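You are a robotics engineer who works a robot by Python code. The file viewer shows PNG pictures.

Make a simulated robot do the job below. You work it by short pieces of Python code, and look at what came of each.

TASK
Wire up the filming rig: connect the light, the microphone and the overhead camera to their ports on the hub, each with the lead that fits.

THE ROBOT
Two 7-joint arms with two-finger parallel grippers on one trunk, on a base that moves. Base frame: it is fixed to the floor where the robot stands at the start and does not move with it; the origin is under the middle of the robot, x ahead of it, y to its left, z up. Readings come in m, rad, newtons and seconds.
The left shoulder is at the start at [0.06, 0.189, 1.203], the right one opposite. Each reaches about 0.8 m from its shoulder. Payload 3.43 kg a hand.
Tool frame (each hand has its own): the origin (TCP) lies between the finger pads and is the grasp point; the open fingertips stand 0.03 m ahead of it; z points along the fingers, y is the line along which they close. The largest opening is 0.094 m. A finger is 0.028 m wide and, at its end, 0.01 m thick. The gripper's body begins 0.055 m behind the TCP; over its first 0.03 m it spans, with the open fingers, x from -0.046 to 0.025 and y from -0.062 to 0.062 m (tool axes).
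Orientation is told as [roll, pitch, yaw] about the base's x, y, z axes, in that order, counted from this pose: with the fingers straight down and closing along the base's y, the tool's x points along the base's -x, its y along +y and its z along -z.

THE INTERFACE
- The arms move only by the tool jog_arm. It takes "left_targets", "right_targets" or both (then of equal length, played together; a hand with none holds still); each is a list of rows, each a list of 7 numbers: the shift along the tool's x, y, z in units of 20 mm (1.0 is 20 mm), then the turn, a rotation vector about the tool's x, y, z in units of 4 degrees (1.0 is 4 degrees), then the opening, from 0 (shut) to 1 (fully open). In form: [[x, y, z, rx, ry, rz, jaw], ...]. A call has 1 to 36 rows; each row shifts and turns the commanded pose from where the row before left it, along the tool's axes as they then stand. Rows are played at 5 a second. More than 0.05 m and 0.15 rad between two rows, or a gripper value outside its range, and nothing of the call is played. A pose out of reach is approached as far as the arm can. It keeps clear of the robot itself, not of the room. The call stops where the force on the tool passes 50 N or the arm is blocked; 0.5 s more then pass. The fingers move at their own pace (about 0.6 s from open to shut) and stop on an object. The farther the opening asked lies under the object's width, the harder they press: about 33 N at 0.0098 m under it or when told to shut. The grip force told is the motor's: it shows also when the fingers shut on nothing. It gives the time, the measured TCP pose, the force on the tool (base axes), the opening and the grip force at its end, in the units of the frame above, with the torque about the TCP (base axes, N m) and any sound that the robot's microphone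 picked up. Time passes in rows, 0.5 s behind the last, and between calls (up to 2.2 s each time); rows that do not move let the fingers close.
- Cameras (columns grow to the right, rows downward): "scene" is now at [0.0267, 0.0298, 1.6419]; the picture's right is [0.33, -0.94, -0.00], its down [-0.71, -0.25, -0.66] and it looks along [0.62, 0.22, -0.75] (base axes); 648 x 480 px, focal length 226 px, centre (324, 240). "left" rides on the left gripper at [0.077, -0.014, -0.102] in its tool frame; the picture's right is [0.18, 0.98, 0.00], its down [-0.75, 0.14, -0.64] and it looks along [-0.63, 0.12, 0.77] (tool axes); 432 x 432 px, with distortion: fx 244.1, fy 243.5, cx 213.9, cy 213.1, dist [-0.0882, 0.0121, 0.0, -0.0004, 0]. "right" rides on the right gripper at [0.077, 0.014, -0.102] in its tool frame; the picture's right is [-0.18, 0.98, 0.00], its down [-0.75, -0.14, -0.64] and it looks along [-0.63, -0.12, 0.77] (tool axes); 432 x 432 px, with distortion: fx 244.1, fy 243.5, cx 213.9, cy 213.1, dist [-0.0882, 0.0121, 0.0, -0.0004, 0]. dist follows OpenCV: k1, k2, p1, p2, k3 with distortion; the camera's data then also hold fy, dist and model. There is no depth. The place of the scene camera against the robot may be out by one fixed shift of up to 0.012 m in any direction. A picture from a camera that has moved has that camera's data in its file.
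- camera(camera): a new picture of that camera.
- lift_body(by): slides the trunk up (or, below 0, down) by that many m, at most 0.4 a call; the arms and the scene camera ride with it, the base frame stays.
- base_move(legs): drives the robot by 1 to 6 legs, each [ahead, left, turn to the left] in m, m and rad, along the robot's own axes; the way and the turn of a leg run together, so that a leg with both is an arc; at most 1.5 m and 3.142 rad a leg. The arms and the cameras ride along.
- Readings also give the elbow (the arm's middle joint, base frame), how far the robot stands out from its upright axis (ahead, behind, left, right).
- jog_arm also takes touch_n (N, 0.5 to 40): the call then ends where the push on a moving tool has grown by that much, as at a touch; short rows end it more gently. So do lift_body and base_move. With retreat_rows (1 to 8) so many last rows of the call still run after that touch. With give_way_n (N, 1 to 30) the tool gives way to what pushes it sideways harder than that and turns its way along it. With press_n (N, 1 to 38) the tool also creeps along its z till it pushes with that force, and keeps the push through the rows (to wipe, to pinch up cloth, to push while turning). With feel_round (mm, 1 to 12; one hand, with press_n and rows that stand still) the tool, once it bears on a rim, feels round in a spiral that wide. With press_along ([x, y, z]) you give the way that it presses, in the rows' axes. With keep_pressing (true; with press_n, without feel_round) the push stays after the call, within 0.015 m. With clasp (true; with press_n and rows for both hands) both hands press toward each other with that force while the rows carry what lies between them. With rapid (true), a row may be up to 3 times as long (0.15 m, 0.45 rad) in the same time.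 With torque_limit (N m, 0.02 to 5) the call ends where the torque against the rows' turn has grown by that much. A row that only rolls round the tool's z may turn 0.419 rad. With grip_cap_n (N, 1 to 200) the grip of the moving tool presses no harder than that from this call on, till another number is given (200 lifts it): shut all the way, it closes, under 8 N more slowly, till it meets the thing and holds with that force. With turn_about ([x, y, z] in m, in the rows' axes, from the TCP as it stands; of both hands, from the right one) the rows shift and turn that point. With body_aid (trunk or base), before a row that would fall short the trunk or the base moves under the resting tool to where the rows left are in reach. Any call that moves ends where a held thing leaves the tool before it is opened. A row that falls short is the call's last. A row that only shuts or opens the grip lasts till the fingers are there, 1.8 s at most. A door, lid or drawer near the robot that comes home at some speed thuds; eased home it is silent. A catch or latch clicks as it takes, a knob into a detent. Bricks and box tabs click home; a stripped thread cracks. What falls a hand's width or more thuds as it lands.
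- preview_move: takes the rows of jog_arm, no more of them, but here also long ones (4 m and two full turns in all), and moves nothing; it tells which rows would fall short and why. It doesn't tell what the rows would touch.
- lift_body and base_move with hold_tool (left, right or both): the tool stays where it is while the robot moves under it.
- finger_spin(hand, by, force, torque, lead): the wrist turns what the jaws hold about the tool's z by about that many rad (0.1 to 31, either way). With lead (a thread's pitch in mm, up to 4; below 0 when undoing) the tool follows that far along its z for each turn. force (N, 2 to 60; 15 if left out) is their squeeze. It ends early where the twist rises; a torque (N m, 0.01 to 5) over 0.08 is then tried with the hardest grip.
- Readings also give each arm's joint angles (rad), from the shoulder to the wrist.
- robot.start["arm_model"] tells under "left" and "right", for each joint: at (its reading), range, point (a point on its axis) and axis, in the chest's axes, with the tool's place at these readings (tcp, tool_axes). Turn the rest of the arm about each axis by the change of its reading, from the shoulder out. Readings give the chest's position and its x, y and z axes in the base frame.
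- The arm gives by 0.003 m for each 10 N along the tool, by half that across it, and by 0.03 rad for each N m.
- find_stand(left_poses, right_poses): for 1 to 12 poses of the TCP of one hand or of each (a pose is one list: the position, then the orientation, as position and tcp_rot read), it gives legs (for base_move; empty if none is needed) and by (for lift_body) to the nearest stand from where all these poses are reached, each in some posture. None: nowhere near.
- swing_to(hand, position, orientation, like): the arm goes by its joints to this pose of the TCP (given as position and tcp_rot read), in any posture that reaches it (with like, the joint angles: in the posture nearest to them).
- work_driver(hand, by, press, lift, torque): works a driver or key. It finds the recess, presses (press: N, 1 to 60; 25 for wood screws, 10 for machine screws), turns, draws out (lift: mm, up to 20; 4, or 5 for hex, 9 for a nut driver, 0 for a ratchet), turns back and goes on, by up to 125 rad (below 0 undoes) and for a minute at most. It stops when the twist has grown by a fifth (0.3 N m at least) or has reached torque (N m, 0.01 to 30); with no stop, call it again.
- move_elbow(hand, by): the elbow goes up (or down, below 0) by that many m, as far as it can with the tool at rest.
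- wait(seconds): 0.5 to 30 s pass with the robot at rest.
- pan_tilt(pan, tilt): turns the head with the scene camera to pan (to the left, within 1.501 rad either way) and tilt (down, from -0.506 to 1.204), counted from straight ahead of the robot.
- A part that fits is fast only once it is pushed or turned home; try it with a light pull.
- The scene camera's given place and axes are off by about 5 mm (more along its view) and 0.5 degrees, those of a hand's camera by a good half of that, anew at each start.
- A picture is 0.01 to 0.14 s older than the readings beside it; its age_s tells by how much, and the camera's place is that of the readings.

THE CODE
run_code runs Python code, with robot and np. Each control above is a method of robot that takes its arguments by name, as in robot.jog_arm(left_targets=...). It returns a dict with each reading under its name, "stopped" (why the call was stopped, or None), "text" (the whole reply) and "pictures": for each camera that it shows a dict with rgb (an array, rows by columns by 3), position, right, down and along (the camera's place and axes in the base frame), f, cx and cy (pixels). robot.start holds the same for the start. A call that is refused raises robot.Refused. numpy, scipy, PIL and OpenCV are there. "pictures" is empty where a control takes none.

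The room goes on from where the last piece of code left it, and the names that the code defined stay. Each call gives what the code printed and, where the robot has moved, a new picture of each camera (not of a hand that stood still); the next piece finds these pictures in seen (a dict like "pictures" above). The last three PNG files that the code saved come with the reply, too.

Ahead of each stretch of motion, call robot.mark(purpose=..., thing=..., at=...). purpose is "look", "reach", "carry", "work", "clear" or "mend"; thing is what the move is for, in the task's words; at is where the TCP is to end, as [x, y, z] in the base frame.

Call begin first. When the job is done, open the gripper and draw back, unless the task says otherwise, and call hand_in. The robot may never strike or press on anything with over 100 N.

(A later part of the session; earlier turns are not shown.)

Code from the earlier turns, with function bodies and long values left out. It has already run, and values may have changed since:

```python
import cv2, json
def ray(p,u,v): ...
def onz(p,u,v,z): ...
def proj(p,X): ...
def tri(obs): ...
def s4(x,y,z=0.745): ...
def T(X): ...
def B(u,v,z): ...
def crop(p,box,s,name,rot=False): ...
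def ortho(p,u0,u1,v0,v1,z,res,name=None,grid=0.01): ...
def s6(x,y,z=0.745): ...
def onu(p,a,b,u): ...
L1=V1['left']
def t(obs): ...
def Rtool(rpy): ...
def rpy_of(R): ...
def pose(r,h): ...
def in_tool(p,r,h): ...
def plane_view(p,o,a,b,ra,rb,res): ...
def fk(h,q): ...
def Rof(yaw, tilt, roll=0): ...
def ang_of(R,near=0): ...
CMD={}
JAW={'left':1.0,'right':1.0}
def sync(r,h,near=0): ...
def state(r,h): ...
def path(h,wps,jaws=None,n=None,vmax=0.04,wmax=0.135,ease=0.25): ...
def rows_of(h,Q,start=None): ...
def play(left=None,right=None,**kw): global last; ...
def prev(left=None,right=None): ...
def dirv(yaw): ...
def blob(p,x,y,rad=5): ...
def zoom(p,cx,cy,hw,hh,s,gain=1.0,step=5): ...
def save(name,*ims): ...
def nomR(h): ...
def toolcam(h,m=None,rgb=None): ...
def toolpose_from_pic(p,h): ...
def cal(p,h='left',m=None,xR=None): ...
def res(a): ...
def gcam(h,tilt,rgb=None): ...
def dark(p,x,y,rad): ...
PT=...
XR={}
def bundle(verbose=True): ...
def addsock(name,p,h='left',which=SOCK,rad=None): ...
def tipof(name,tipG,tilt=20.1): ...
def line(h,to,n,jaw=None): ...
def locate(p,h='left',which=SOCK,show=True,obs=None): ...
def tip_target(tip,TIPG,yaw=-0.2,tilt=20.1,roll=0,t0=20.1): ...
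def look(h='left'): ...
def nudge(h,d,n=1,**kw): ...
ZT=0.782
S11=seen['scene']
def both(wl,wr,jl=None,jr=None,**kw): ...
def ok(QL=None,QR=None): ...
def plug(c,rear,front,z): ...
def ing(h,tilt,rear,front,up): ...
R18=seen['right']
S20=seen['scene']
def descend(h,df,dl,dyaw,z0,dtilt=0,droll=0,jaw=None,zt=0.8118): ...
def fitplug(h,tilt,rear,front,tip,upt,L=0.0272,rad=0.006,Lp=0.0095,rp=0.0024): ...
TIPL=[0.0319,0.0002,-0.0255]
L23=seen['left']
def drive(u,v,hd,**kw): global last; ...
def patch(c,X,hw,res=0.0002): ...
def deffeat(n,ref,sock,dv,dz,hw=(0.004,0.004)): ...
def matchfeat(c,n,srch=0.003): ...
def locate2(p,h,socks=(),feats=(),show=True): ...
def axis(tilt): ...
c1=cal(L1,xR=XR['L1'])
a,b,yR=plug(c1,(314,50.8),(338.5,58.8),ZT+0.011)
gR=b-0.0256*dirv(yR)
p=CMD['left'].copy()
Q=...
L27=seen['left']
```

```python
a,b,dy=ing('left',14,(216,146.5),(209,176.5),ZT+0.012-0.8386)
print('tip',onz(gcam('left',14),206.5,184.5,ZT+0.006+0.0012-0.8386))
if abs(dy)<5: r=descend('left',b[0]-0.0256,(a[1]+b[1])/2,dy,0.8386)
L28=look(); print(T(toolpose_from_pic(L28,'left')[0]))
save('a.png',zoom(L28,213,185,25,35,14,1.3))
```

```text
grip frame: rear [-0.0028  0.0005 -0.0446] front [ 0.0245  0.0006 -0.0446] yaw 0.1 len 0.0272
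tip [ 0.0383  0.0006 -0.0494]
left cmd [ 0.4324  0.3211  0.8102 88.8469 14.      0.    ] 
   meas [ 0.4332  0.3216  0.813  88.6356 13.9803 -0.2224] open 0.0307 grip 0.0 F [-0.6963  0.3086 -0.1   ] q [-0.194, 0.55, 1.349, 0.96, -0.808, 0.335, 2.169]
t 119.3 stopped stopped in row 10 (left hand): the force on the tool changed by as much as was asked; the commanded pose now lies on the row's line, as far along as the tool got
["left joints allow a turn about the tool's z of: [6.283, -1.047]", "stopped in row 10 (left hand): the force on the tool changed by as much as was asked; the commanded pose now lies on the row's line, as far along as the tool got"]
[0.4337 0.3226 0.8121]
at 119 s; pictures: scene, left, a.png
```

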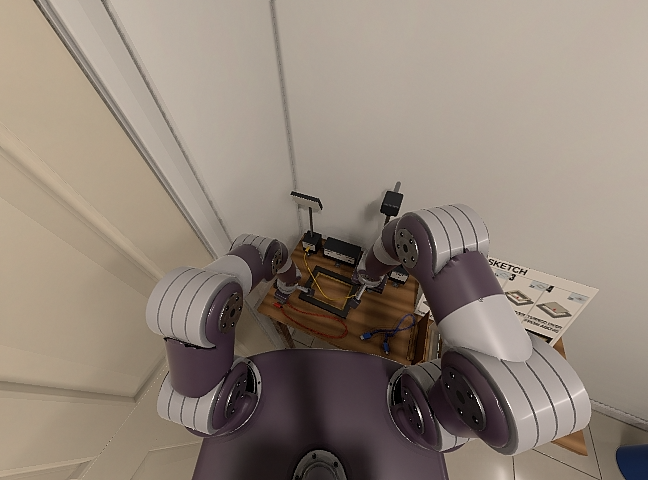

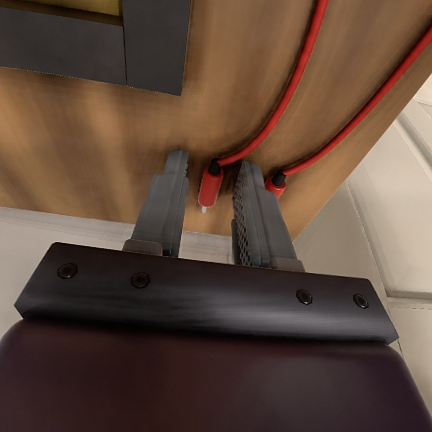

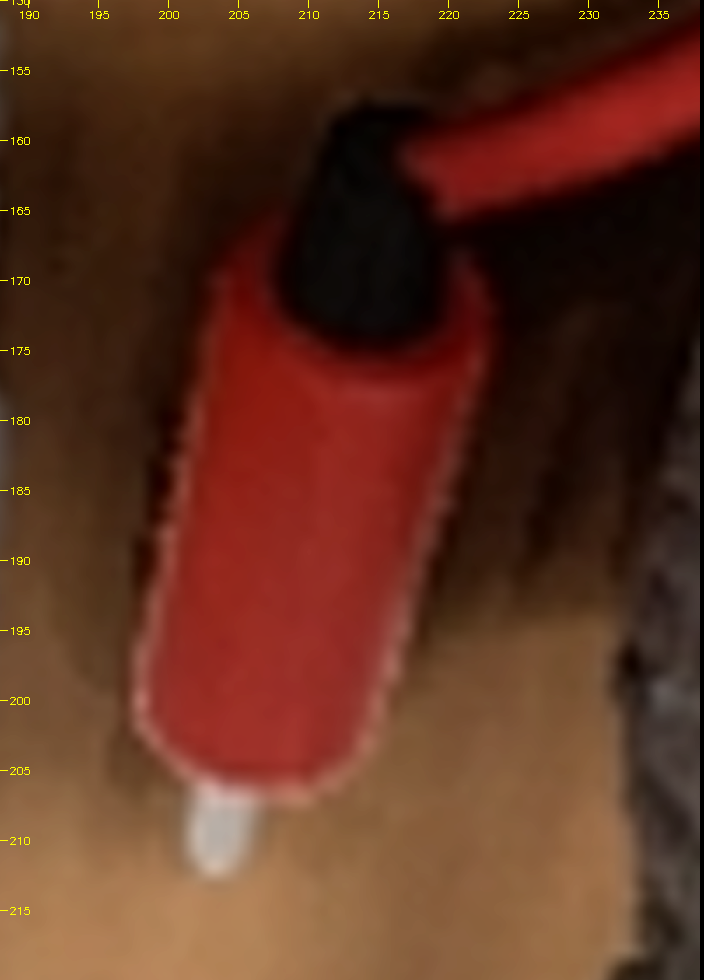

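```python
tpR,piR,fR=fitplug('left',14.0,(213,177.5),(206,206.5),(203.3,212.5),-0.0305,Lp=0.014,rp=0.001)
p=CMD['left'].copy()
r=play(np.array([[*p,0.15],[*p,0.0],[*p,0.0]]))
TIPR=[0.0355,-0.0002,-0.0245]
tgR=tip_target(PT['hlight']-[0.010,0,0],TIPR,tilt=14.5,t0=14.1); print(tgR)
QL,QR=both([[0.432,0.321,0.88,88,14,0],[0.425,0.325,0.94,78,14,0]],[[0.555,0.10,0.93,-0.2,14.5,0],[tgR[0]-0.02,tgR[1]-0.012,tgR[2]+0.012,-0.2,14.5,0],tgR],vmax=0.025)
if ok(QL,QR):
    robot.mark(purpose="carry",thing="the yellow lead's other plug to the hub's LIGHT port",at=list(B(0.649,0.2338,0.850)))
    r=play(QL,QR)
```

```text
face [ 0.0257  0.0002 -0.0244] yaw,pitch [0.262  0.1531] tip [ 0.0397  0.0002 -0.0244] res [ 0.1  0.1 -0.3 -0.3  0.2  0.3  0. ]
left cmd [ 0.4324  0.3211  0.813  88.8469 14.      0.    ] 
   meas [ 0.4339  0.3217  0.813  88.6635 13.8656 -0.1113] open 0.0104 grip 32.8 F [-0.1569 -0.4188  2.2   ] q [-0.194, 0.555, 1.34, 0.962, -0.801, 0.337, 2.162]
t 120.5 stopped None
["left joints allow a turn about the tool's z of: [6.283, -1.047]"]
[ 0.6299  0.2341  0.8501 -0.2    14.5     0.    ]
14 every row is in reach
left cmd [ 0.425  0.325  0.94  78.    14.     0.   ] 
   meas [ 0.4275  0.3269  0.938  78.0636 13.9802 -0.1112] open 0.0104 grip 32.8 F [-0.5128 -0.4765  0.1   ] q [-0.166, 0.11, 1.204, 1.435, -0.665, 0.367, 1.803]
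right cmd [ 0.6299  0.2341  0.8501 -0.2    14.5     0.    ] 
   meas [ 0.6309  0.2345  0.8472 -0.4466 14.3813 -0.1665] open 0.0105 grip 32.9 F [ 0.2094 -0.0784  0.6   ] q [-0.466, 1.199, 0.386, 0.86, -0.356, 0.553, 1.112]
t 124.2 stopped None
["left joints allow a turn about the tool's z of: [5.76, -1.396]", "right joints allow a turn about the tool's z of: [1.92, -4.014]"]
at 124 s; pictures: scene, right, left
```

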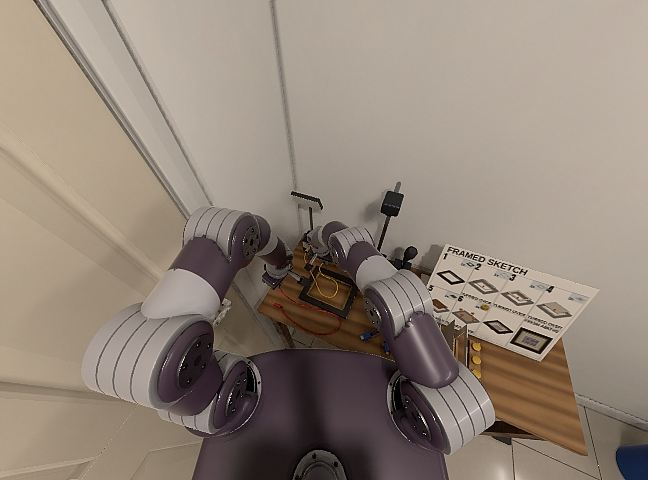

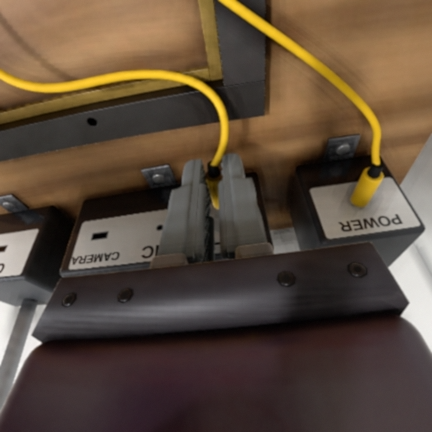

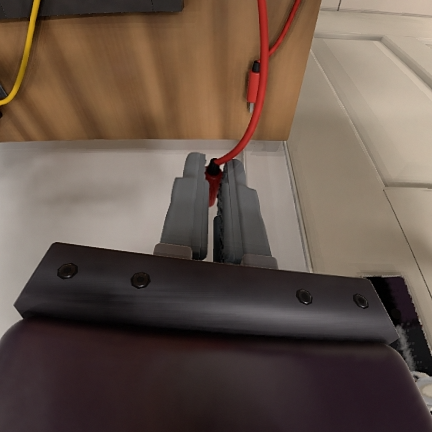

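```python
R29=seen['right']; L29=seen['left']
deffeat('pw_txt','L8','power',0.0,0.0195,(0.021,0.0055)); deffeat('cam_txt','L8','hcam',0.0,0.0195,(0.018,0.005)); deffeat('hub_lr','L8','hcam',-0.020,-0.0165,(0.004,0.004))
locate2(R29,'right',['hcam'],['pw_txt','pw_lr','cam_txt','hub_lr']); print('tip err',tipof('now',TIPR,14.1)-PT['hlight'])
save('a.png',zoom(R18,214,185,18,32,12,1.8),zoom(R29,214,185,18,32,12,1.8),zoom(R29,367,188,26,32,12,1.3))
```

```text
['hcam', ('pw_txt', 0.87), ('pw_lr', 0.99), ('cam_txt', 0.85), ('hub_lr', 0.97)] cost 3.5 pose [0.6318 0.2336 0.8473] [-0.445  14.389  -0.1414]
tip err [-0.0081 -0.0007 -0.0029]
at 124 s; pictures: a.png
```

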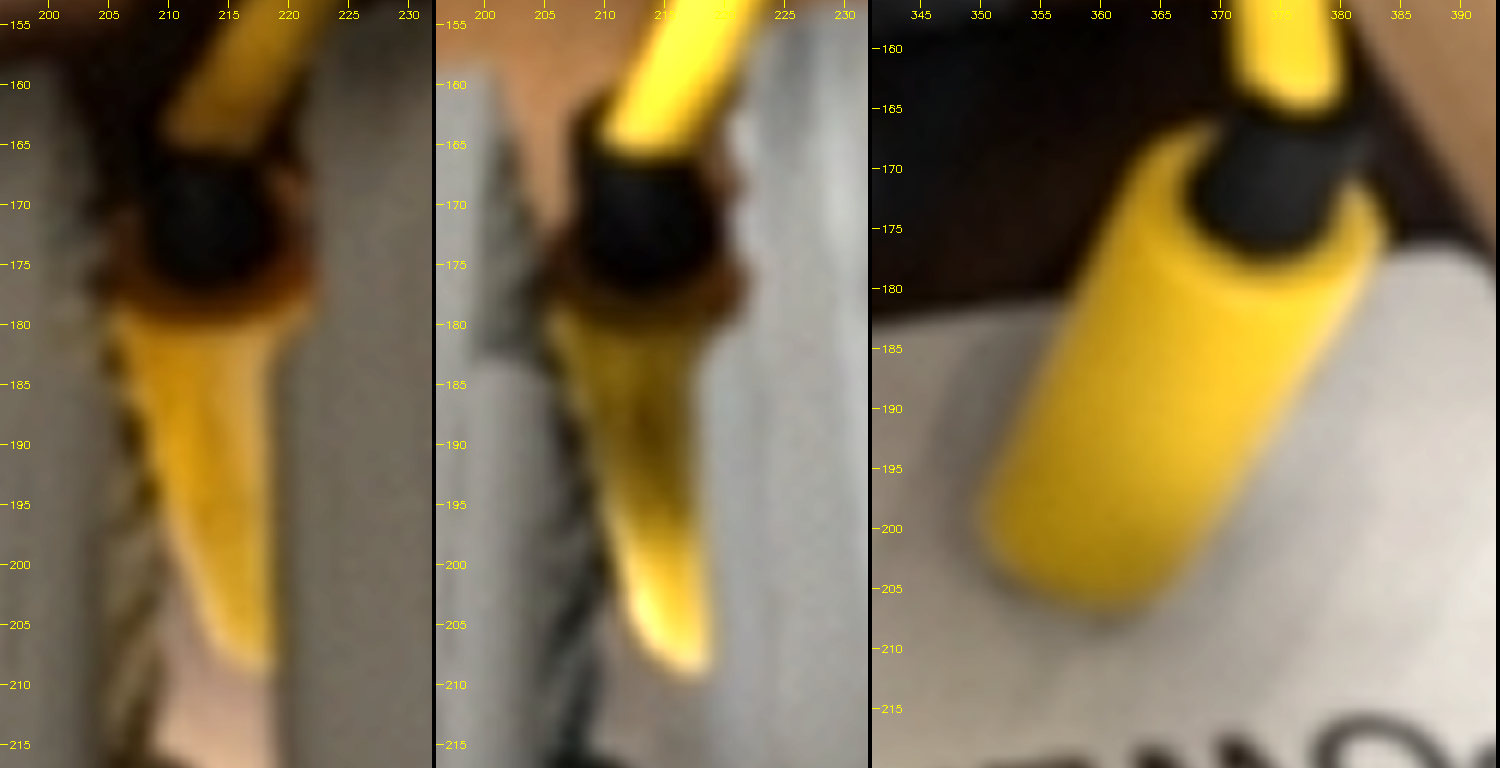

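```python
cc=cal(R29,'right',xR=XR['now']); print('POWER plug rear if flush',proj(cc,B(*(PT['power']-[0.0272,0,0]))),'face',proj(cc,B(*PT['power'])))
FR=dict(socks=['hcam'],feats=['pw_txt','pw_lr','cam_txt','hub_lr'])
robot.mark(purpose="work",thing="the yellow plug into the hub's LIGHT port",at=list(B(0.649,0.2338,0.850)))
r=nudge('right',[0.0055,0.0006,0.0028,0.2,0,0],2)
locate2(look('right'),'right',**FR); e=tipof('now',TIPR,14.1)-PT['hlight']; print('tip err',e)
if np.linalg.norm(e[1:])<0.0015:
    r=play(right=line('right',CMD['right'],2),press_n=18,feel_round=4,press_along=axis(14.5))
    now=locate2(look('right'),'right',**FR); e=tipof('now',TIPR,14.1)-PT['hlight']; print('tip err',e)
```

```text
POWER plug rear if flush [[371.4128 172.0461]] face [[358.8165 199.2631]]
right cmd [ 0.6354  0.2347  0.8529  0.     14.5     0.    ] 
   meas [ 0.6364  0.2349  0.8501 -0.447  14.4959 -0.1664] open 0.0105 grip 32.5 F [-0.7643  0.3818  0.4   ] q [-0.459, 1.208, 0.37, 0.846, -0.347, 0.565, 1.093]
t 125.0 stopped None
["right joints allow a turn about the tool's z of: [1.92, -4.014]"]
['hcam', ('pw_txt', 0.84), ('pw_lr', 0.99), ('cam_txt', 0.85), ('hub_lr', 0.97)] cost 6.2 pose [0.6372 0.234  0.8503] [-0.4729 14.4812 -0.1558]
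tip err [-0.0027 -0.0003  0.0002]
right cmd [ 0.6354  0.2347  0.8529  0.     14.5     0.    ] 
   meas [ 0.6478  0.2346  0.8523 -0.1505 10.0845 -0.5077] open 0.0105 grip 32.9 F [-2.4972  1.3652  0.7   ] q [-0.426, 1.297, 0.274, 0.77, -0.204, 0.689, 0.925]
t 129.1 stopped stopped in row 2 (right hand): it sank and bears again, or is held from two sides; the commanded pose is now the measured one
["right joints allow a turn about the tool's z of: [2.094, -3.84]", 'the right tool went since the first touch: [0.0055, 0.006, 0.0026]', 'heard: snap', 'stopped in row 2 (right hand): it sank and bears again, or is held from two sides; the commanded pose is now the measured one']
['hcam', ('pw_txt', 0.87), ('pw_lr', 0.99), ('cam_txt', 0.86), ('hub_lr', 0.97)] cost 3.4 pose [0.648 0.234 0.853] [-0.2216 10.256  -0.5804]
tip err [ 0.0062 -0.0004  0.0003]
at 129 s; pictures: scene, right
```

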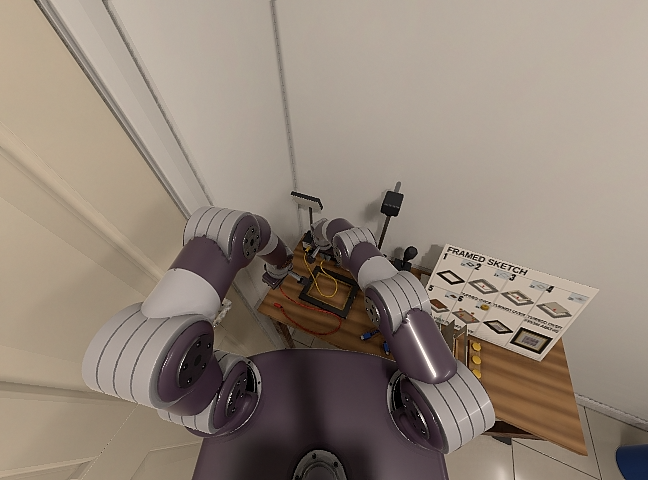

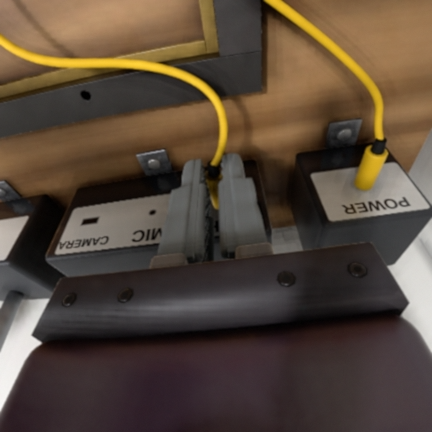

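```python
R30=seen['right']
CMD['right']=now.copy()
r=nudge('right',[-0.0033,0,0],2)
locate2(look('right'),'right',**FR); print('tip err',tipof('now',TIPR,14.1)-PT['hlight'])
save('a.png',zoom(R29,214,185,18,32,12,1.8),zoom(R30,214,185,18,32,12,1.8))
```

```text
right cmd [ 0.6447  0.234   0.853  -0.2216 10.256  -0.5804] 
   meas [ 0.6475  0.2345  0.852  -0.1339 10.6    -0.3942] open 0.0105 grip 33.1 F [1.9941 0.3514 2.8   ] q [-0.429, 1.285, 0.284, 0.782, -0.218, 0.672, 0.939]
t 129.8 stopped None
["right joints allow a turn about the tool's z of: [2.094, -3.84]"]
['hcam', ('pw_txt', 0.88), ('pw_lr', 0.99), ('cam_txt', 0.86), ('hub_lr', 0.96)] cost 5.8 pose [0.6478 0.234  0.8527] [-0.1699 10.6038 -0.5031]
tip err [ 0.0062 -0.0003  0.0003]
at 130 s; pictures: scene, a.png
```

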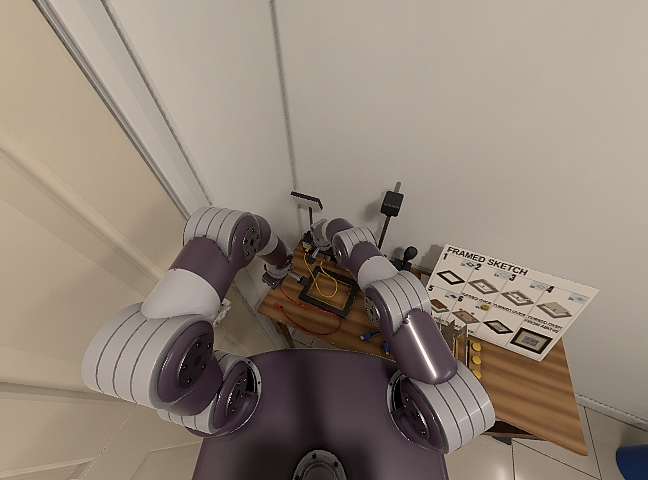

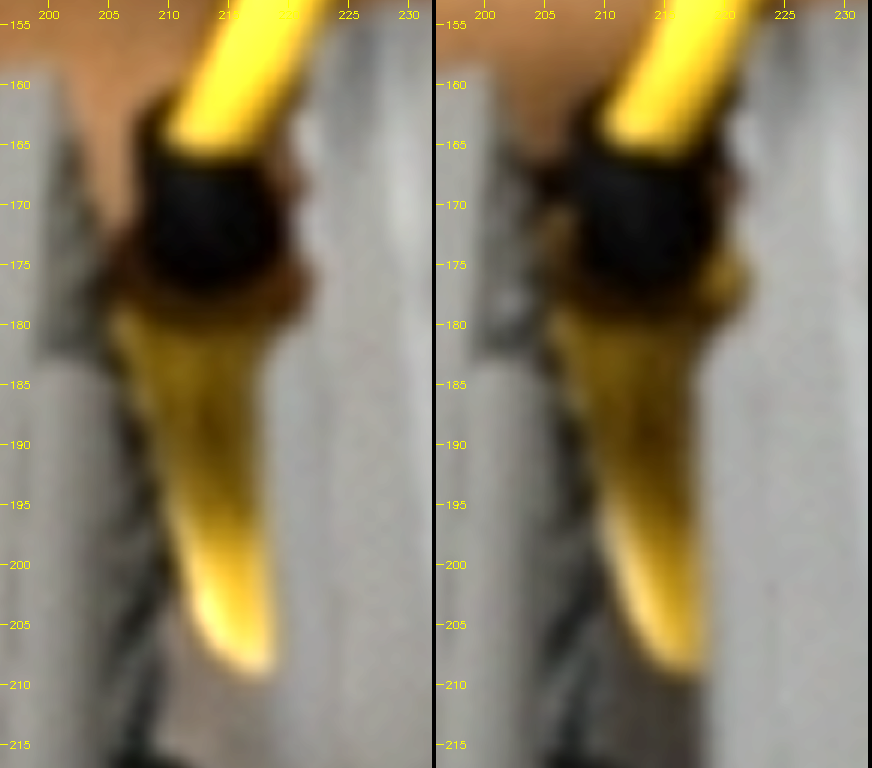

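```python
CMD['right']=np.array([0.6460,0.234,0.8520,-0.2,10.5,-0.5])
tg=tip_target(PT['hlight']+[0.0062,-0.0002,0.0002],TIPR,yaw=-0.2,tilt=15,t0=14.1); print(tg)
Q=np.vstack([line('right',tg,2)]+[[[*(tg+[d,0,0,0,0,0]),0]] for d in (0.002,0.004,0.006,0.008,0.010,0.012)])
r=play(right=Q,touch_n=20)
now=locate2(look('right'),'right',**FR); print('tip err',tipof('now',TIPR,14.1)-PT['hlight'])
```

```text
[ 0.6459  0.2339  0.85   -0.2    15.      0.    ]
right cmd [ 0.6579  0.2339  0.85   -0.2    15.      0.    ] 
   meas [ 0.647   0.2342  0.8497 -0.1342 13.6365  0.167 ] open 0.0105 grip 32.9 F [-6.6216  0.8089  3.6   ] q [-0.44, 1.25, 0.33, 0.812, -0.298, 0.6, 1.023]
t 131.9 stopped stopped in row 8 (right hand): the force on the tool changed by as much as was asked; the commanded pose now lies on the row's line, as far along as the tool got
["right joints allow a turn about the tool's z of: [1.92, -4.014]", "stopped in row 8 (right hand): the force on the tool changed by as much as was asked; the commanded pose now lies on the row's line, as far along as the tool got"]
['hcam', ('pw_txt', 0.88), ('pw_lr', 0.99), ('cam_txt', 0.87), ('hub_lr', 0.97)] cost 3.3 pose [0.6464 0.2336 0.851 ] [-0.0712 13.6345  0.0099]
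tip err [ 0.0061 -0.0004  0.0003]
at 132 s; pictures: scene, right
```

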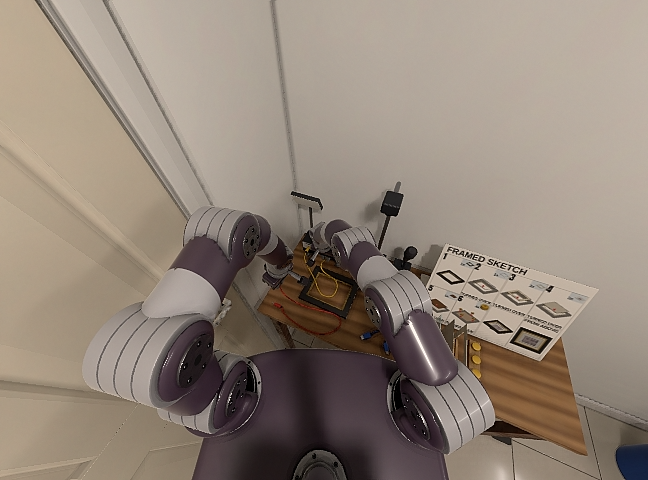

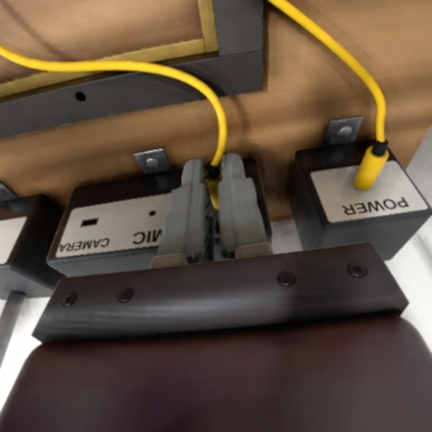

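```python
CMD['right']=np.array([0.6475,0.2338,0.8505,-0.2,14.3,0])
robot.mark(purpose="clear",thing="the yellow plug in the hub",at=list(B(0.44,-0.25,1.0)))
p=CMD['right'].copy(); p[0]-=0.001
Q0=np.array([[*p,0.1],[*p,0.32]]); keep=CMD['right'].copy(); CMD['right']=p; JAW['right']=0.32
Q1=path('right',[[0.622,0.232,0.905,0,14,0],[0.52,0.05,0.97,15,14,0],[0.44,-0.25,1.0,40,14,0]],jaws=[0.32,0.35,0.4],vmax=0.04); CMD['right']=keep
Q=np.vstack([Q0,Q1])
if ok(None,Q): r=play(right=Q)
TIPJ=[0.0397,0.0002,-0.0244]
tg=tip_target(PT['hmic']-[0.010,0,0],TIPJ,tilt=14.5,t0=14.0); print(tg)
Q=path('left',[[0.50,0.27,0.94,40,14,0],[tg[0]-0.025,tg[1]+0.004,tg[2]+0.018,2,14.5,0],tg],vmax=0.03)
if ok(Q):
    robot.mark(purpose="carry",thing="the red plug to the hub's MIC port",at=list(B(0.649,0.1838,0.850)))
    r=play(Q)
```

```text
20 every row is in reach
right cmd [ 0.44 -0.25  1.   40.   14.    0.  ] 
   meas [ 0.4418 -0.2496  0.9955 39.8609 14.2094 -0.0555] open 0.0369 grip 0.2 F [-0.7643  0.3818 -0.4   ] q [1.061, 0.133, 0.632, 2.246, -1.908, -0.262, 0.513]
t 137.3 stopped None
["right joints allow a turn about the tool's z of: [2.967, -4.014]"]
[ 0.6255  0.1838  0.8499 -0.2    14.5     0.    ]
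15 every row is in reach
left cmd [ 0.6255  0.1838  0.8499 -0.2    14.5     0.    ] 
   meas [ 0.6264  0.185   0.8514 -0.0455 14.8396  0.0554] open 0.0104 grip 33.2 F [-0.5705 -0.1206 -0.1   ] q [-0.422, 1.107, 0.354, 1.148, -0.075, 0.272, 0.145]
t 141.3 stopped None
["left joints allow a turn about the tool's z of: [3.142, -2.793]"]
at 141 s; pictures: scene, right, left
```

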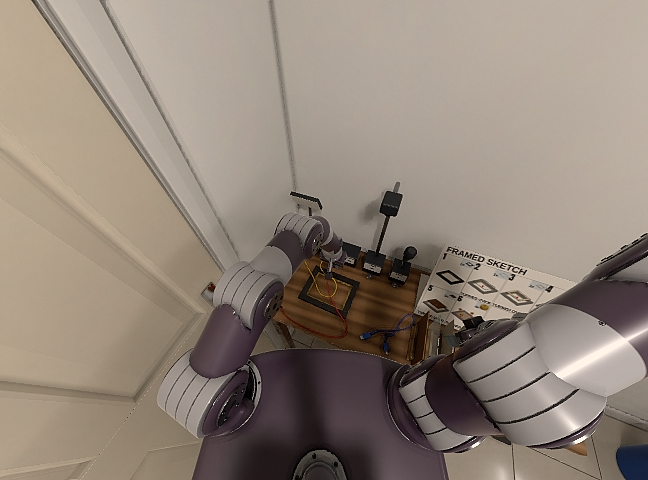

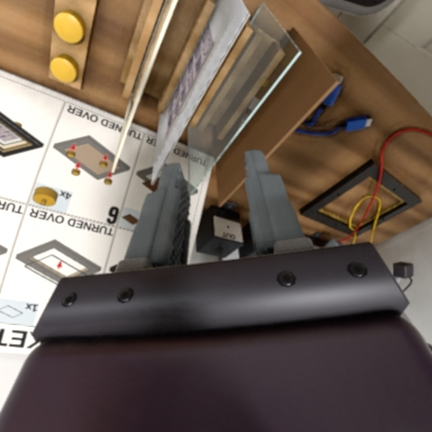

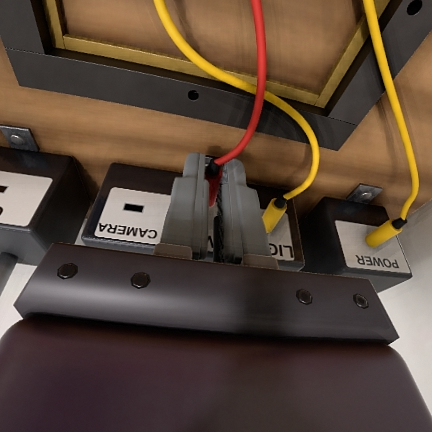

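```python
L31=seen['left']; R31=seen['right']
FL=dict(socks=['hcam'],feats=['pw_txt','pw_lr','cam_txt','hub_lr'])
locate2(L31,'left',**FL); e=tipof('now',TIPJ,14)-PT['hmic']; print('tip err',e)
cc=cal(L31,xR=XR['now'])
def overlay(c,sock,cx,cy,hw,hh,s=12,gain=1.3,L=0.0272,rad=0.006,box=None):
    im=zoom(c,cx,cy,hw,hh,s,gain); x0,y0=int(cx-hw),int(cy-hh); th=np.linspace(0,2*np.pi,40)
    for du in (0,-L):
        X=[B(*(PT[sock]+[du,rad*np.cos(a),rad*np.sin(a)])) for a in th] if box is None else [B(*(PT[sock]+[du,box[0]*a,box[1]*b])) for a,b in ((1,1),(1,-1),(-1,-1),(-1,1))]
        q=(proj(c,np.array(X))-[x0,y0])*s; cv2.polylines(im,[q.astype('int32')],True,(0,255,255),1)
    return im
save('a.png',overlay(cc,'hlight',272,217,22,28),overlay(cc,'power',385,232,26,24),zoom(L31,213,185,16,32,12,1.8))
```

```text
['hcam', ('pw_txt', 0.95), ('pw_lr', 0.99), ('cam_txt', 0.95), ('hub_lr', 0.99)] cost 2.0 pose [0.6265 0.1843 0.8507] [-0.0524 14.9197  0.0937]
tip err [-0.0088  0.0006  0.001 ]
at 141 s; pictures: a.png
```

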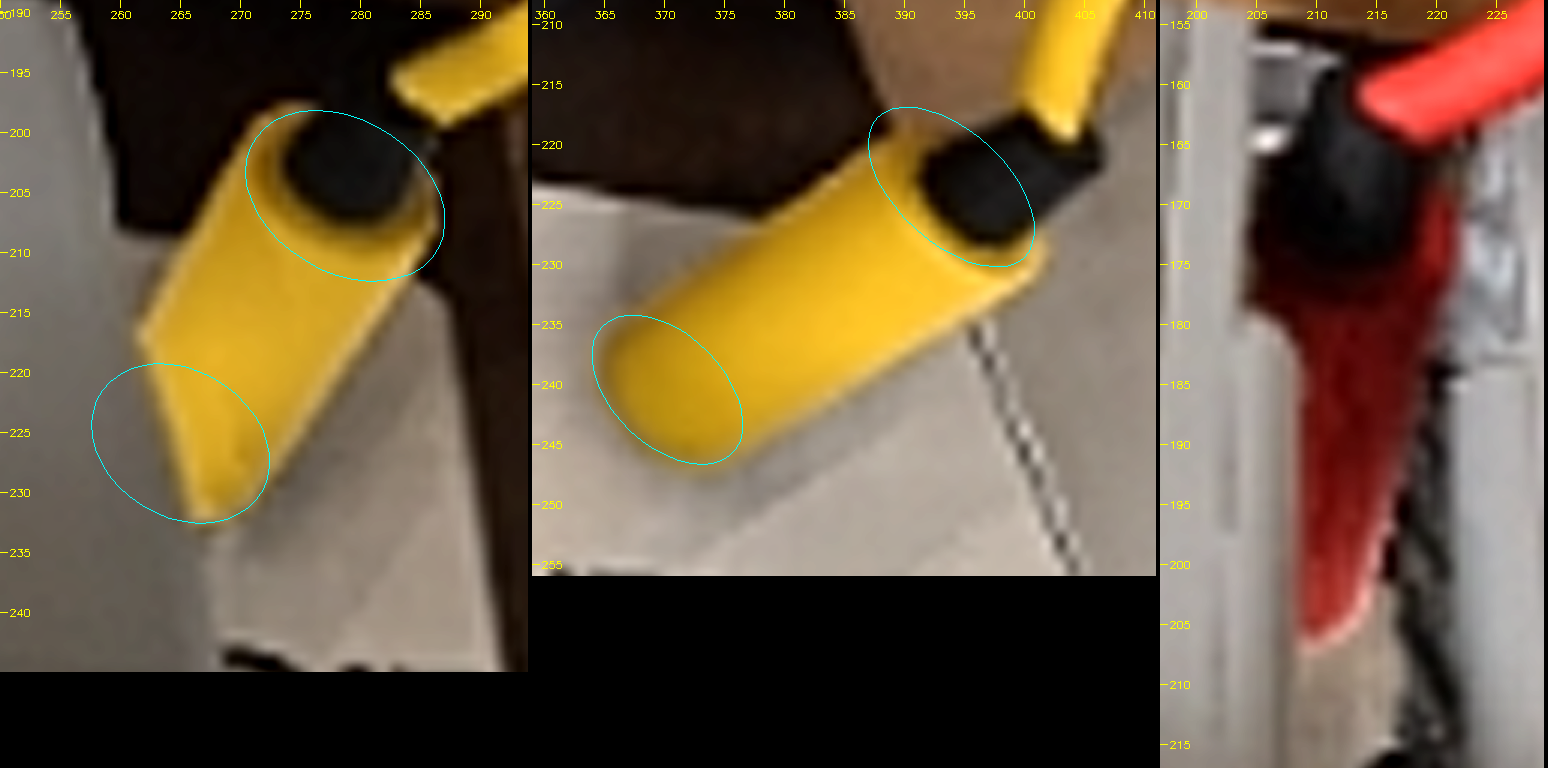

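```python
robot.mark(purpose="work",thing="the red plug into the hub's MIC port",at=list(B(0.649,0.1838,0.850)))
r=nudge('left',[0.006,-0.0006,-0.0007,0,-0.4,0],2)
locate2(look(),'left',**FL); e=tipof('now',TIPJ,14)-PT['hmic']; print('tip err',e)
def slide(h,e,depth,tn=15):
    p=CMD[h].copy(); p[1:3]-=0.7*e[1:]; tot=depth-e[0]+0.012
    Q=np.array([[*(p+[d,0,0,0,0,0]),0] for d in np.arange(0.002,tot,0.003)])
    return play(**{h:Q},touch_n=tn)
if np.linalg.norm(e[1:])<0.0015:
    r=slide('left',e,0.014)
    now=locate2(look(),'left',**FL); e=tipof('now',TIPJ,14)-PT['hmic']; print('tip err',e)
```

```text
left cmd [ 0.6315  0.1832  0.8492 -0.2    14.1     0.    ] 
   meas [ 0.6338  0.1854  0.8516 -0.1316 14.324  -0.0555] open 0.0104 grip 33.5 F [ 0.9212  0.037  -0.2   ] q [-0.421, 1.138, 0.33, 1.11, -0.054, 0.312, 0.12]
t 142.2 stopped None
["left joints allow a turn about the tool's z of: [3.142, -2.793]"]
['hcam', ('pw_txt', 0.94), ('pw_lr', 1.0), ('cam_txt', 0.97), ('hub_lr', 1.0)] cost 2.3 pose [0.6336 0.1843 0.85  ] [-0.0754 14.3857 -0.0735]
tip err [-0.0019  0.0006 -0.    ]
left cmd [ 0.6575  0.1828  0.8493 -0.2    14.1     0.    ] 
   meas [ 0.6375  0.1853  0.8506 -0.1574 14.0378 -0.3891] open 0.0104 grip 32.3 F [-1.0256 -0.953   2.5   ] q [-0.415, 1.154, 0.318, 1.089, -0.03, 0.335, 0.093]
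t 143.7 stopped stopped in row 5 (left hand): the force on the tool changed by as much as was asked; the commanded pose now lies on the row's line, as far along as the tool got
["left joints allow a turn about the tool's z of: [3.142, -2.793]", "stopped in row 5 (left hand): the force on the tool changed by as much as was asked; the commanded pose now lies on the row's line, as far along as the tool got"]
['hcam', ('pw_txt', 0.95), ('pw_lr', 0.99), ('cam_txt', 0.96), ('hub_lr', 0.99)] cost 1.6 pose [0.637  0.1841 0.8506] [-0.2411 14.203  -0.2674]
tip err [0.0014 0.0002 0.0004]
at 144 s; pictures: scene, left
```

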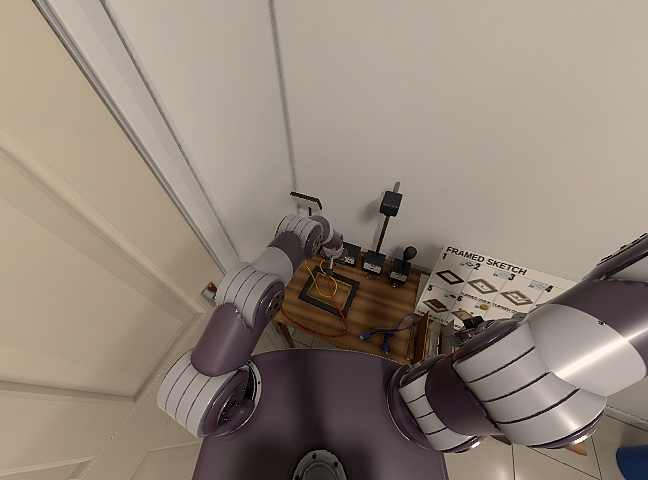

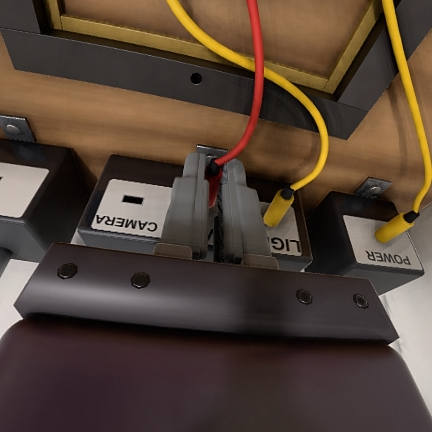

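```python
CMD['left']=now.copy()
r=play(line('left',CMD['left'],2),press_n=18,feel_round=4,press_along=axis(14.2))
now=locate2(look(),'left',**FL); e=tipof('now',TIPJ,14)-PT['hmic']; print('tip err',e)
save('a.png',zoom(L31,213,185,16,32,12,1.8),zoom(look(),213,185,16,32,12,1.8))
```

```text
left cmd [ 0.637   0.1841  0.8506 -0.2411 14.203  -0.2674] 
   meas [0.6505 0.1835 0.8533 0.7385 9.398  1.0175] open 0.0104 grip 32.8 F [-3.4858 -0.509   1.3   ] q [-0.424, 1.258, 0.223, 0.955, -0.059, 0.545, 0.138]
t 147.1 stopped stopped in row 2 (left hand): it sank and bears again, or is held from two sides; the commanded pose is now the measured one
["left joints allow a turn about the tool's z of: [3.142, -2.793]", 'the left tool went since the first touch: [0.0084, 0.0074, 0.0027]', 'heard: snap', 'stopped in row 2 (left hand): it sank and bears again, or is held from two sides; the commanded pose is now the measured one']
['hcam', ('pw_txt', 0.93), ('pw_lr', 0.99), ('cam_txt', 0.95), ('hub_lr', 0.99)] cost 2.5 pose [0.6496 0.1829 0.8532] [0.7824 9.2501 0.9719]
tip err [ 0.0117  0.0002 -0.0003]
at 147 s; pictures: scene, left, a.png
```

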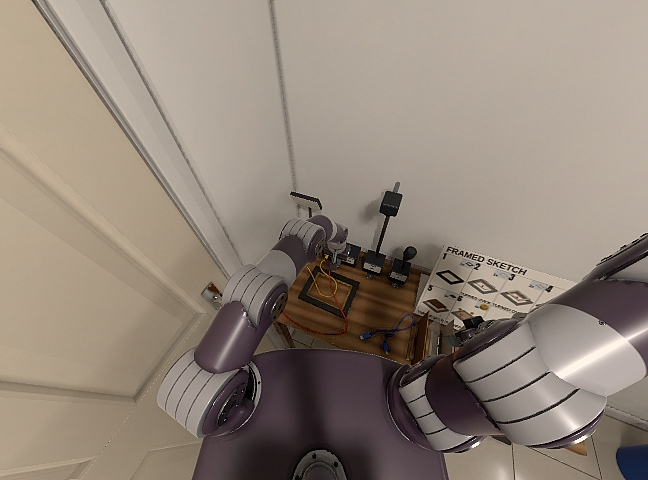

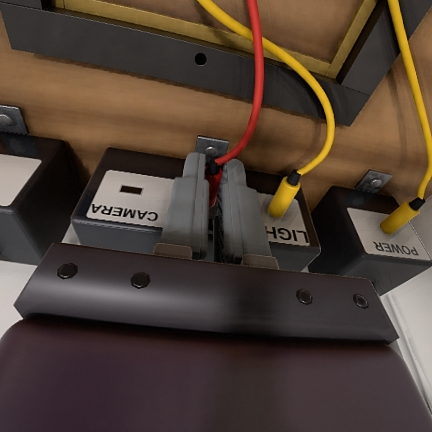

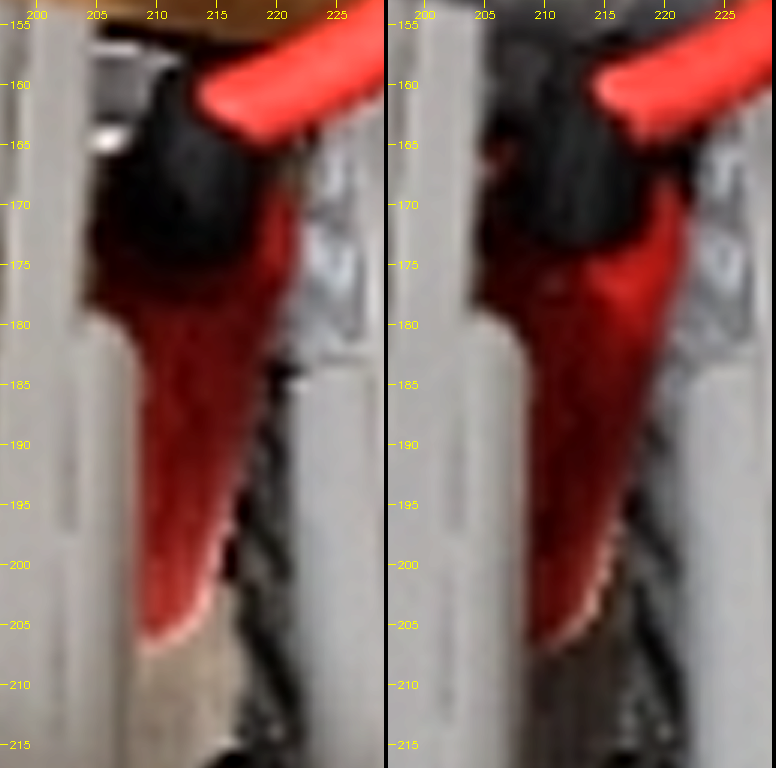

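```python
def seat(h,sock,TIPG,t0,tilt,F,now,e,yaw=-0.2,roll=0,tn=18):
    CMD[h]=now.copy()
    tg=tip_target(PT[sock]+[e[0],e[1]*0.5,e[2]*0.5],TIPG,yaw=yaw,tilt=tilt,roll=roll,t0=t0)
    Q=np.vstack([line(h,tg,2)]+[[[*(tg+[d,0,0,0,0,0]),0]] for d in (0.003,0.006,0.009,0.012)])
    r=play(**{h:Q},touch_n=tn)
    now=locate2(look(h),h,**F); e=tipof('now',TIPG,t0)-PT[sock]; print('pressed: tip err',e)
    CMD[h]=now.copy()
    r=nudge(h,[-0.0042,0,0],2)
    now=locate2(look(h),h,**F); e=tipof('now',TIPG,t0)-PT[sock]; print('pulled: tip err',e)
    return now,e
now,e=seat('left','hmic',TIPJ,14,13,FL,now,e)
```

```text
left cmd [ 0.6599  0.1839  0.8508 -0.2    13.      0.    ] 
   meas [ 0.649   0.1847  0.8518 -0.3491 12.0323 -0.2802] open 0.0104 grip 33.9 F [-6.5062  0.0971  3.8   ] q [-0.414, 1.225, 0.26, 0.997, -0.017, 0.45, 0.08]
t 148.9 stopped stopped in row 6 (left hand): the force on the tool changed by as much as was asked; the commanded pose now lies on the row's line, as far along as the tool got
["left joints allow a turn about the tool's z of: [2.967, -2.793]", "stopped in row 6 (left hand): the force on the tool changed by as much as was asked; the commanded pose now lies on the row's line, as far along as the tool got"]
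['hcam', ('pw_txt', 0.94), ('pw_lr', 1.0), ('cam_txt', 0.96), ('hub_lr', 1.0)] cost 0.4 pose [0.6485 0.184  0.8515] [-0.2051 12.0115 -0.2497]
pressed: tip err [ 0.0119  0.0001 -0.0002]
left cmd [ 0.6443  0.184   0.8515 -0.2051 12.0115 -0.2497] 
   meas [ 0.6491  0.1851  0.8511 -0.2398 13.1209 -0.279 ] open 0.0104 grip 32.5 F [ 2.3559 -1.36    1.4   ] q [-0.415, 1.203, 0.279, 1.023, -0.028, 0.405, 0.089]
t 149.5 stopped None
["left joints allow a turn about the tool's z of: [2.967, -2.793]"]
['hcam', ('pw_txt', 0.94), ('pw_lr', 0.99), ('cam_txt', 0.97), ('hub_lr', 0.99)] cost 1.0 pose [0.6478 0.1841 0.8508] [-0.3364 13.2449 -0.148 ]
pulled: tip err [ 0.0118  0.0001 -0.    ]
at 150 s; pictures: scene, left
```

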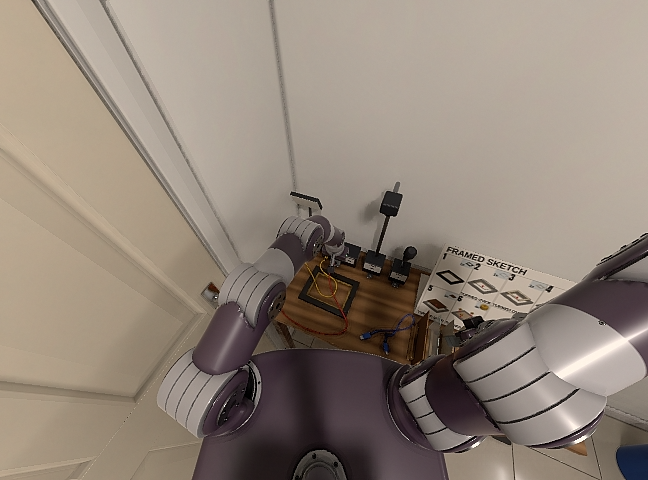

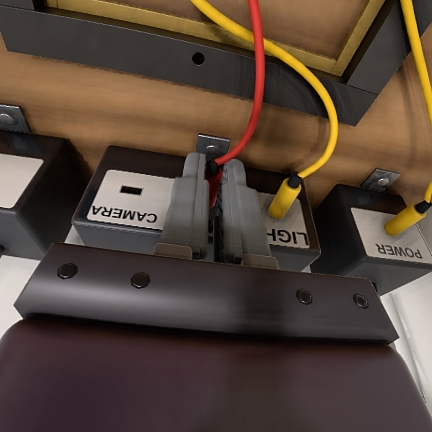

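```python
def release(h,now,jaw=0.28):
    p=now.copy(); p[0]-=0.0005; return np.array([[*p,0.1],[*p,jaw]]),p
def chain(h,Q0,wps,jaws,**kw):
    keep=CMD[h].copy(),JAW[h]; CMD[h]=Q0[-1][:6].copy(); JAW[h]=Q0[-1][6]
    Q=path(h,wps,jaws=jaws,**kw); CMD[h],JAW[h]=keep; return Q
print('mic head',t([(cal(L23,xR=XR['L23']),365,208),(S20,251,220.5)]),t([(cal(L23,xR=XR['L23']),365,208),(S11,351.3,225)]))
robot.mark(purpose="clear",thing="the red plug in the hub",at=list(B(0.62,0.184,0.91)))
Q0,p=release('left',now); r=play(Q0)
Q=path('left',[[0.625,0.184,0.905,0,14,0],[0.51,0.25,0.945,45,20,0],[0.40,0.31,0.89,88,25,0]],jaws=[0.28,0.33,0.36],vmax=0.04)
if ok(Q):
    robot.mark(purpose="reach",thing="the red lead's second plug",at=list(B(0.39,0.32,0.813)))
    r=play(Q)
```

```text
mic head (array([ 0.6724, -0.0735,  0.9942]), array([0.0056, 0.0056])) (array([ 0.6893, -0.068 ,  0.98  ]), array([0.0041, 0.0041]))
left cmd [ 0.6473  0.1841  0.8508 -0.3364 13.2449 -0.148 ] 
   meas [ 0.6495  0.1854  0.8486 -0.3345 14.0376  0.2779] open 0.0268 grip 0.1 F [0.7799 0.0422 0.1   ] q [-0.419, 1.201, 0.286, 1.026, -0.052, 0.382, 0.112]
t 150.2 stopped None
["left joints allow a turn about the tool's z of: [2.967, -2.793]"]
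17 every row is in reach
left cmd [ 0.4   0.31  0.89 88.   25.    0.  ] 
   meas [ 0.4018  0.3107  0.8848 88.0513 24.9268 -0.8833] open 0.0337 grip 0.0 F [ 0.2775 -0.1517  0.    ] q [-0.335, 0.073, 1.653, 1.052, -0.969, 0.538, 2.416]
t 154.3 stopped None
["left joints allow a turn about the tool's z of: [6.283, -0.524]"]
at 154 s; pictures: scene, left
```

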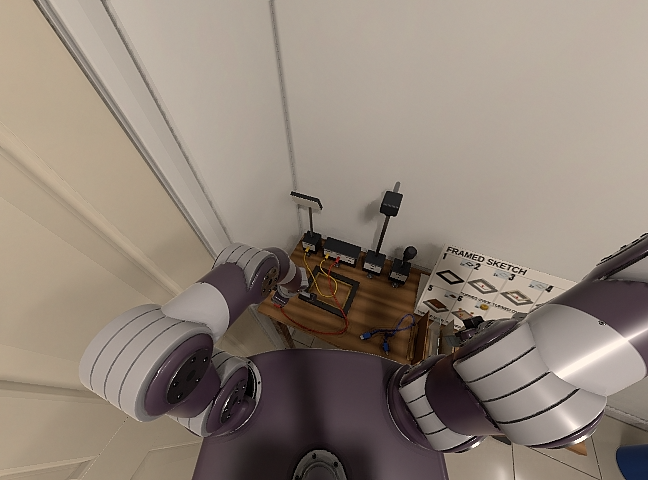

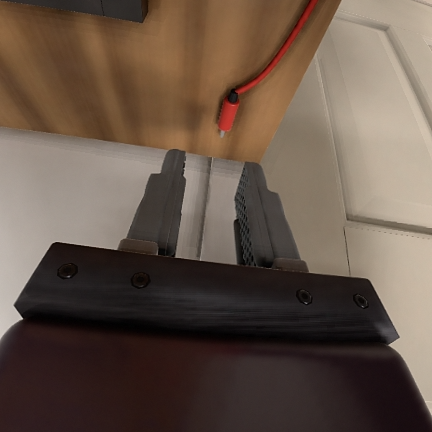

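```python
L32=seen['left']; print(T(toolpose_from_pic(L32,'left')[0]))
save('a.png',zoom(L32,229,113,22,30,14,1.3))
```

```text
[0.4012 0.3101 0.8832]
at 154 s; pictures: a.png
```

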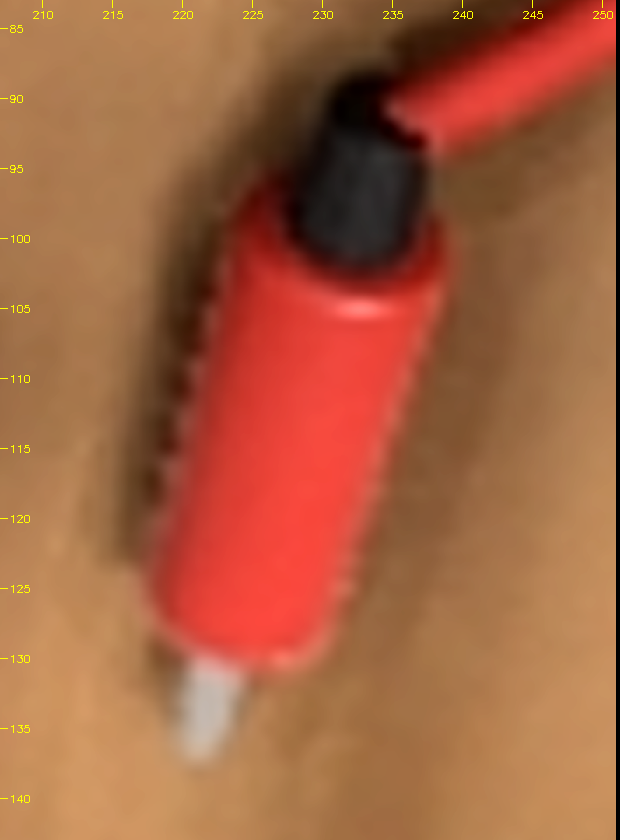

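```python
c32=cal(L32); a,b,y2=plug(c32,(231.7,104.5),(224.5,130.3),ZT+0.012)
g2=b-0.0295*dirv(y2); print(g2)
CMD['left']=np.array([0.4014,0.3104,0.8845,88,25,-0.6])
Q=path('left',[[g2[0],g2[1],0.836,y2,25,0]],jaws=[0.33])
if ok(Q): r=play(Q)
L33=look(); print(T(toolpose_from_pic(L33,'left')[0]))
save('a.png',zoom(L33,213,160,25,35,14,1.3))
```

```text
rear [0.3934 0.3198 0.794 ] front [0.3941 0.3467 0.794 ] yaw 88.5 len 0.0269
[0.3934 0.3172 0.794 ]
2 every row is in reach
left cmd [ 0.3934  0.3172  0.836  88.5151 25.      0.    ] 
   meas [ 0.3939  0.3173  0.8362 88.5133 25.1544 -0.6224] open 0.0307 grip 0.0 F [ 0.7851  0.1835 -0.2   ] q [-0.312, 0.293, 1.639, 0.946, -1.122, 0.489, 2.578]
t 155.8 stopped None
["left joints allow a turn about the tool's z of: [6.283, -0.349]"]
[0.3943 0.3182 0.8361]
at 156 s; pictures: scene, left, a.png
```

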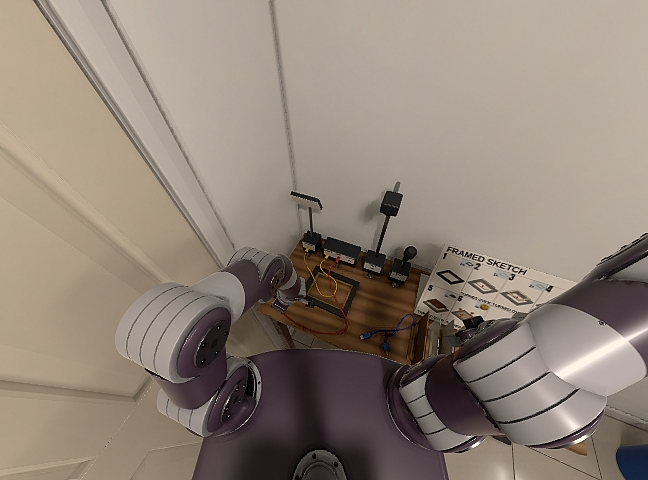

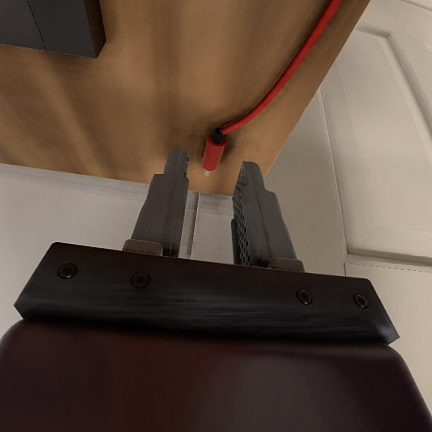

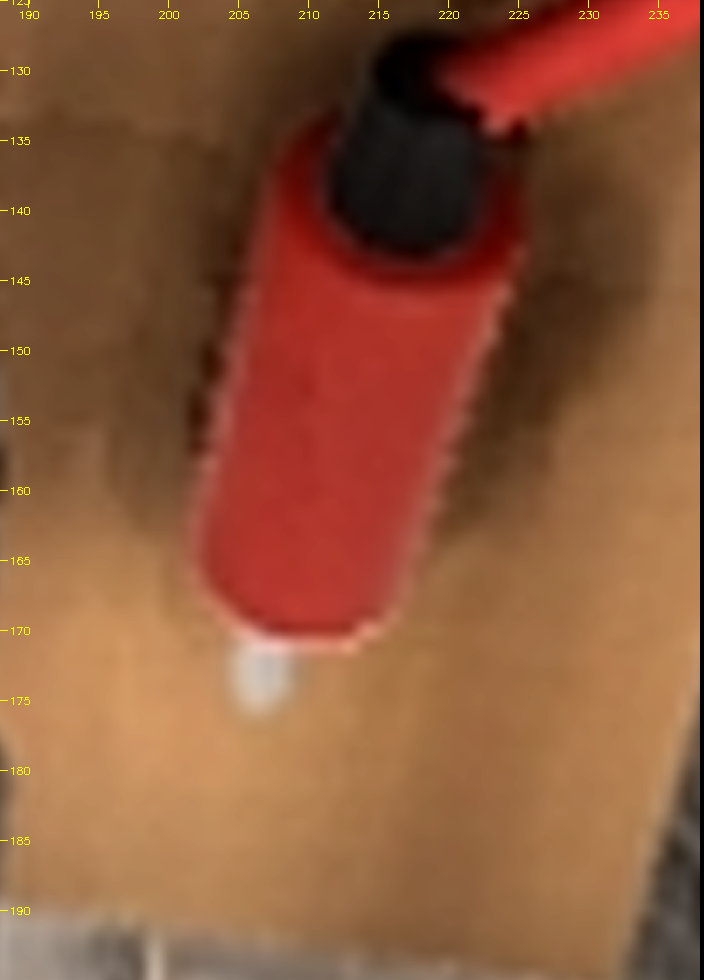

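```python
a,b,dy=ing('left',25.15,(216.3,145.5),(209.3,170.8),ZT+0.012-0.8361)
if abs(dy)<5: r=descend('left',b[0]-0.029,(a[1]+b[1])/2-0.0004,dy*0.5,0.8361,droll=0.5,zt=0.8125)
L34=look(); print(T(toolpose_from_pic(L34,'left')[0]))
save('a.png',zoom(L34,213,185,25,35,14,1.3))
```

```text
grip frame: rear [ 0.0024  0.0002 -0.0421] front [ 0.03    0.0001 -0.0421] yaw -0.3 len 0.0276
left cmd [ 0.3936  0.3182  0.8094 88.3812 25.      0.5   ] 
   meas [ 0.394   0.319   0.812  88.6006 24.9237  0.052 ] open 0.0306 grip 0.0 F [ 0.623  -0.3766  0.    ] q [-0.305, 0.454, 1.557, 0.923, -1.208, 0.466, 2.667]
t 158.2 stopped stopped in row 9 (left hand): the force on the tool changed by as much as was asked; the commanded pose now lies on the row's line, as far along as the tool got
["left joints allow a turn about the tool's z of: [6.283, -0.349]", "stopped in row 9 (left hand): the force on the tool changed by as much as was asked; the commanded pose now lies on the row's line, as far along as the tool got"]
[0.3948 0.3192 0.8135]
at 158 s; pictures: scene, left, a.png
```

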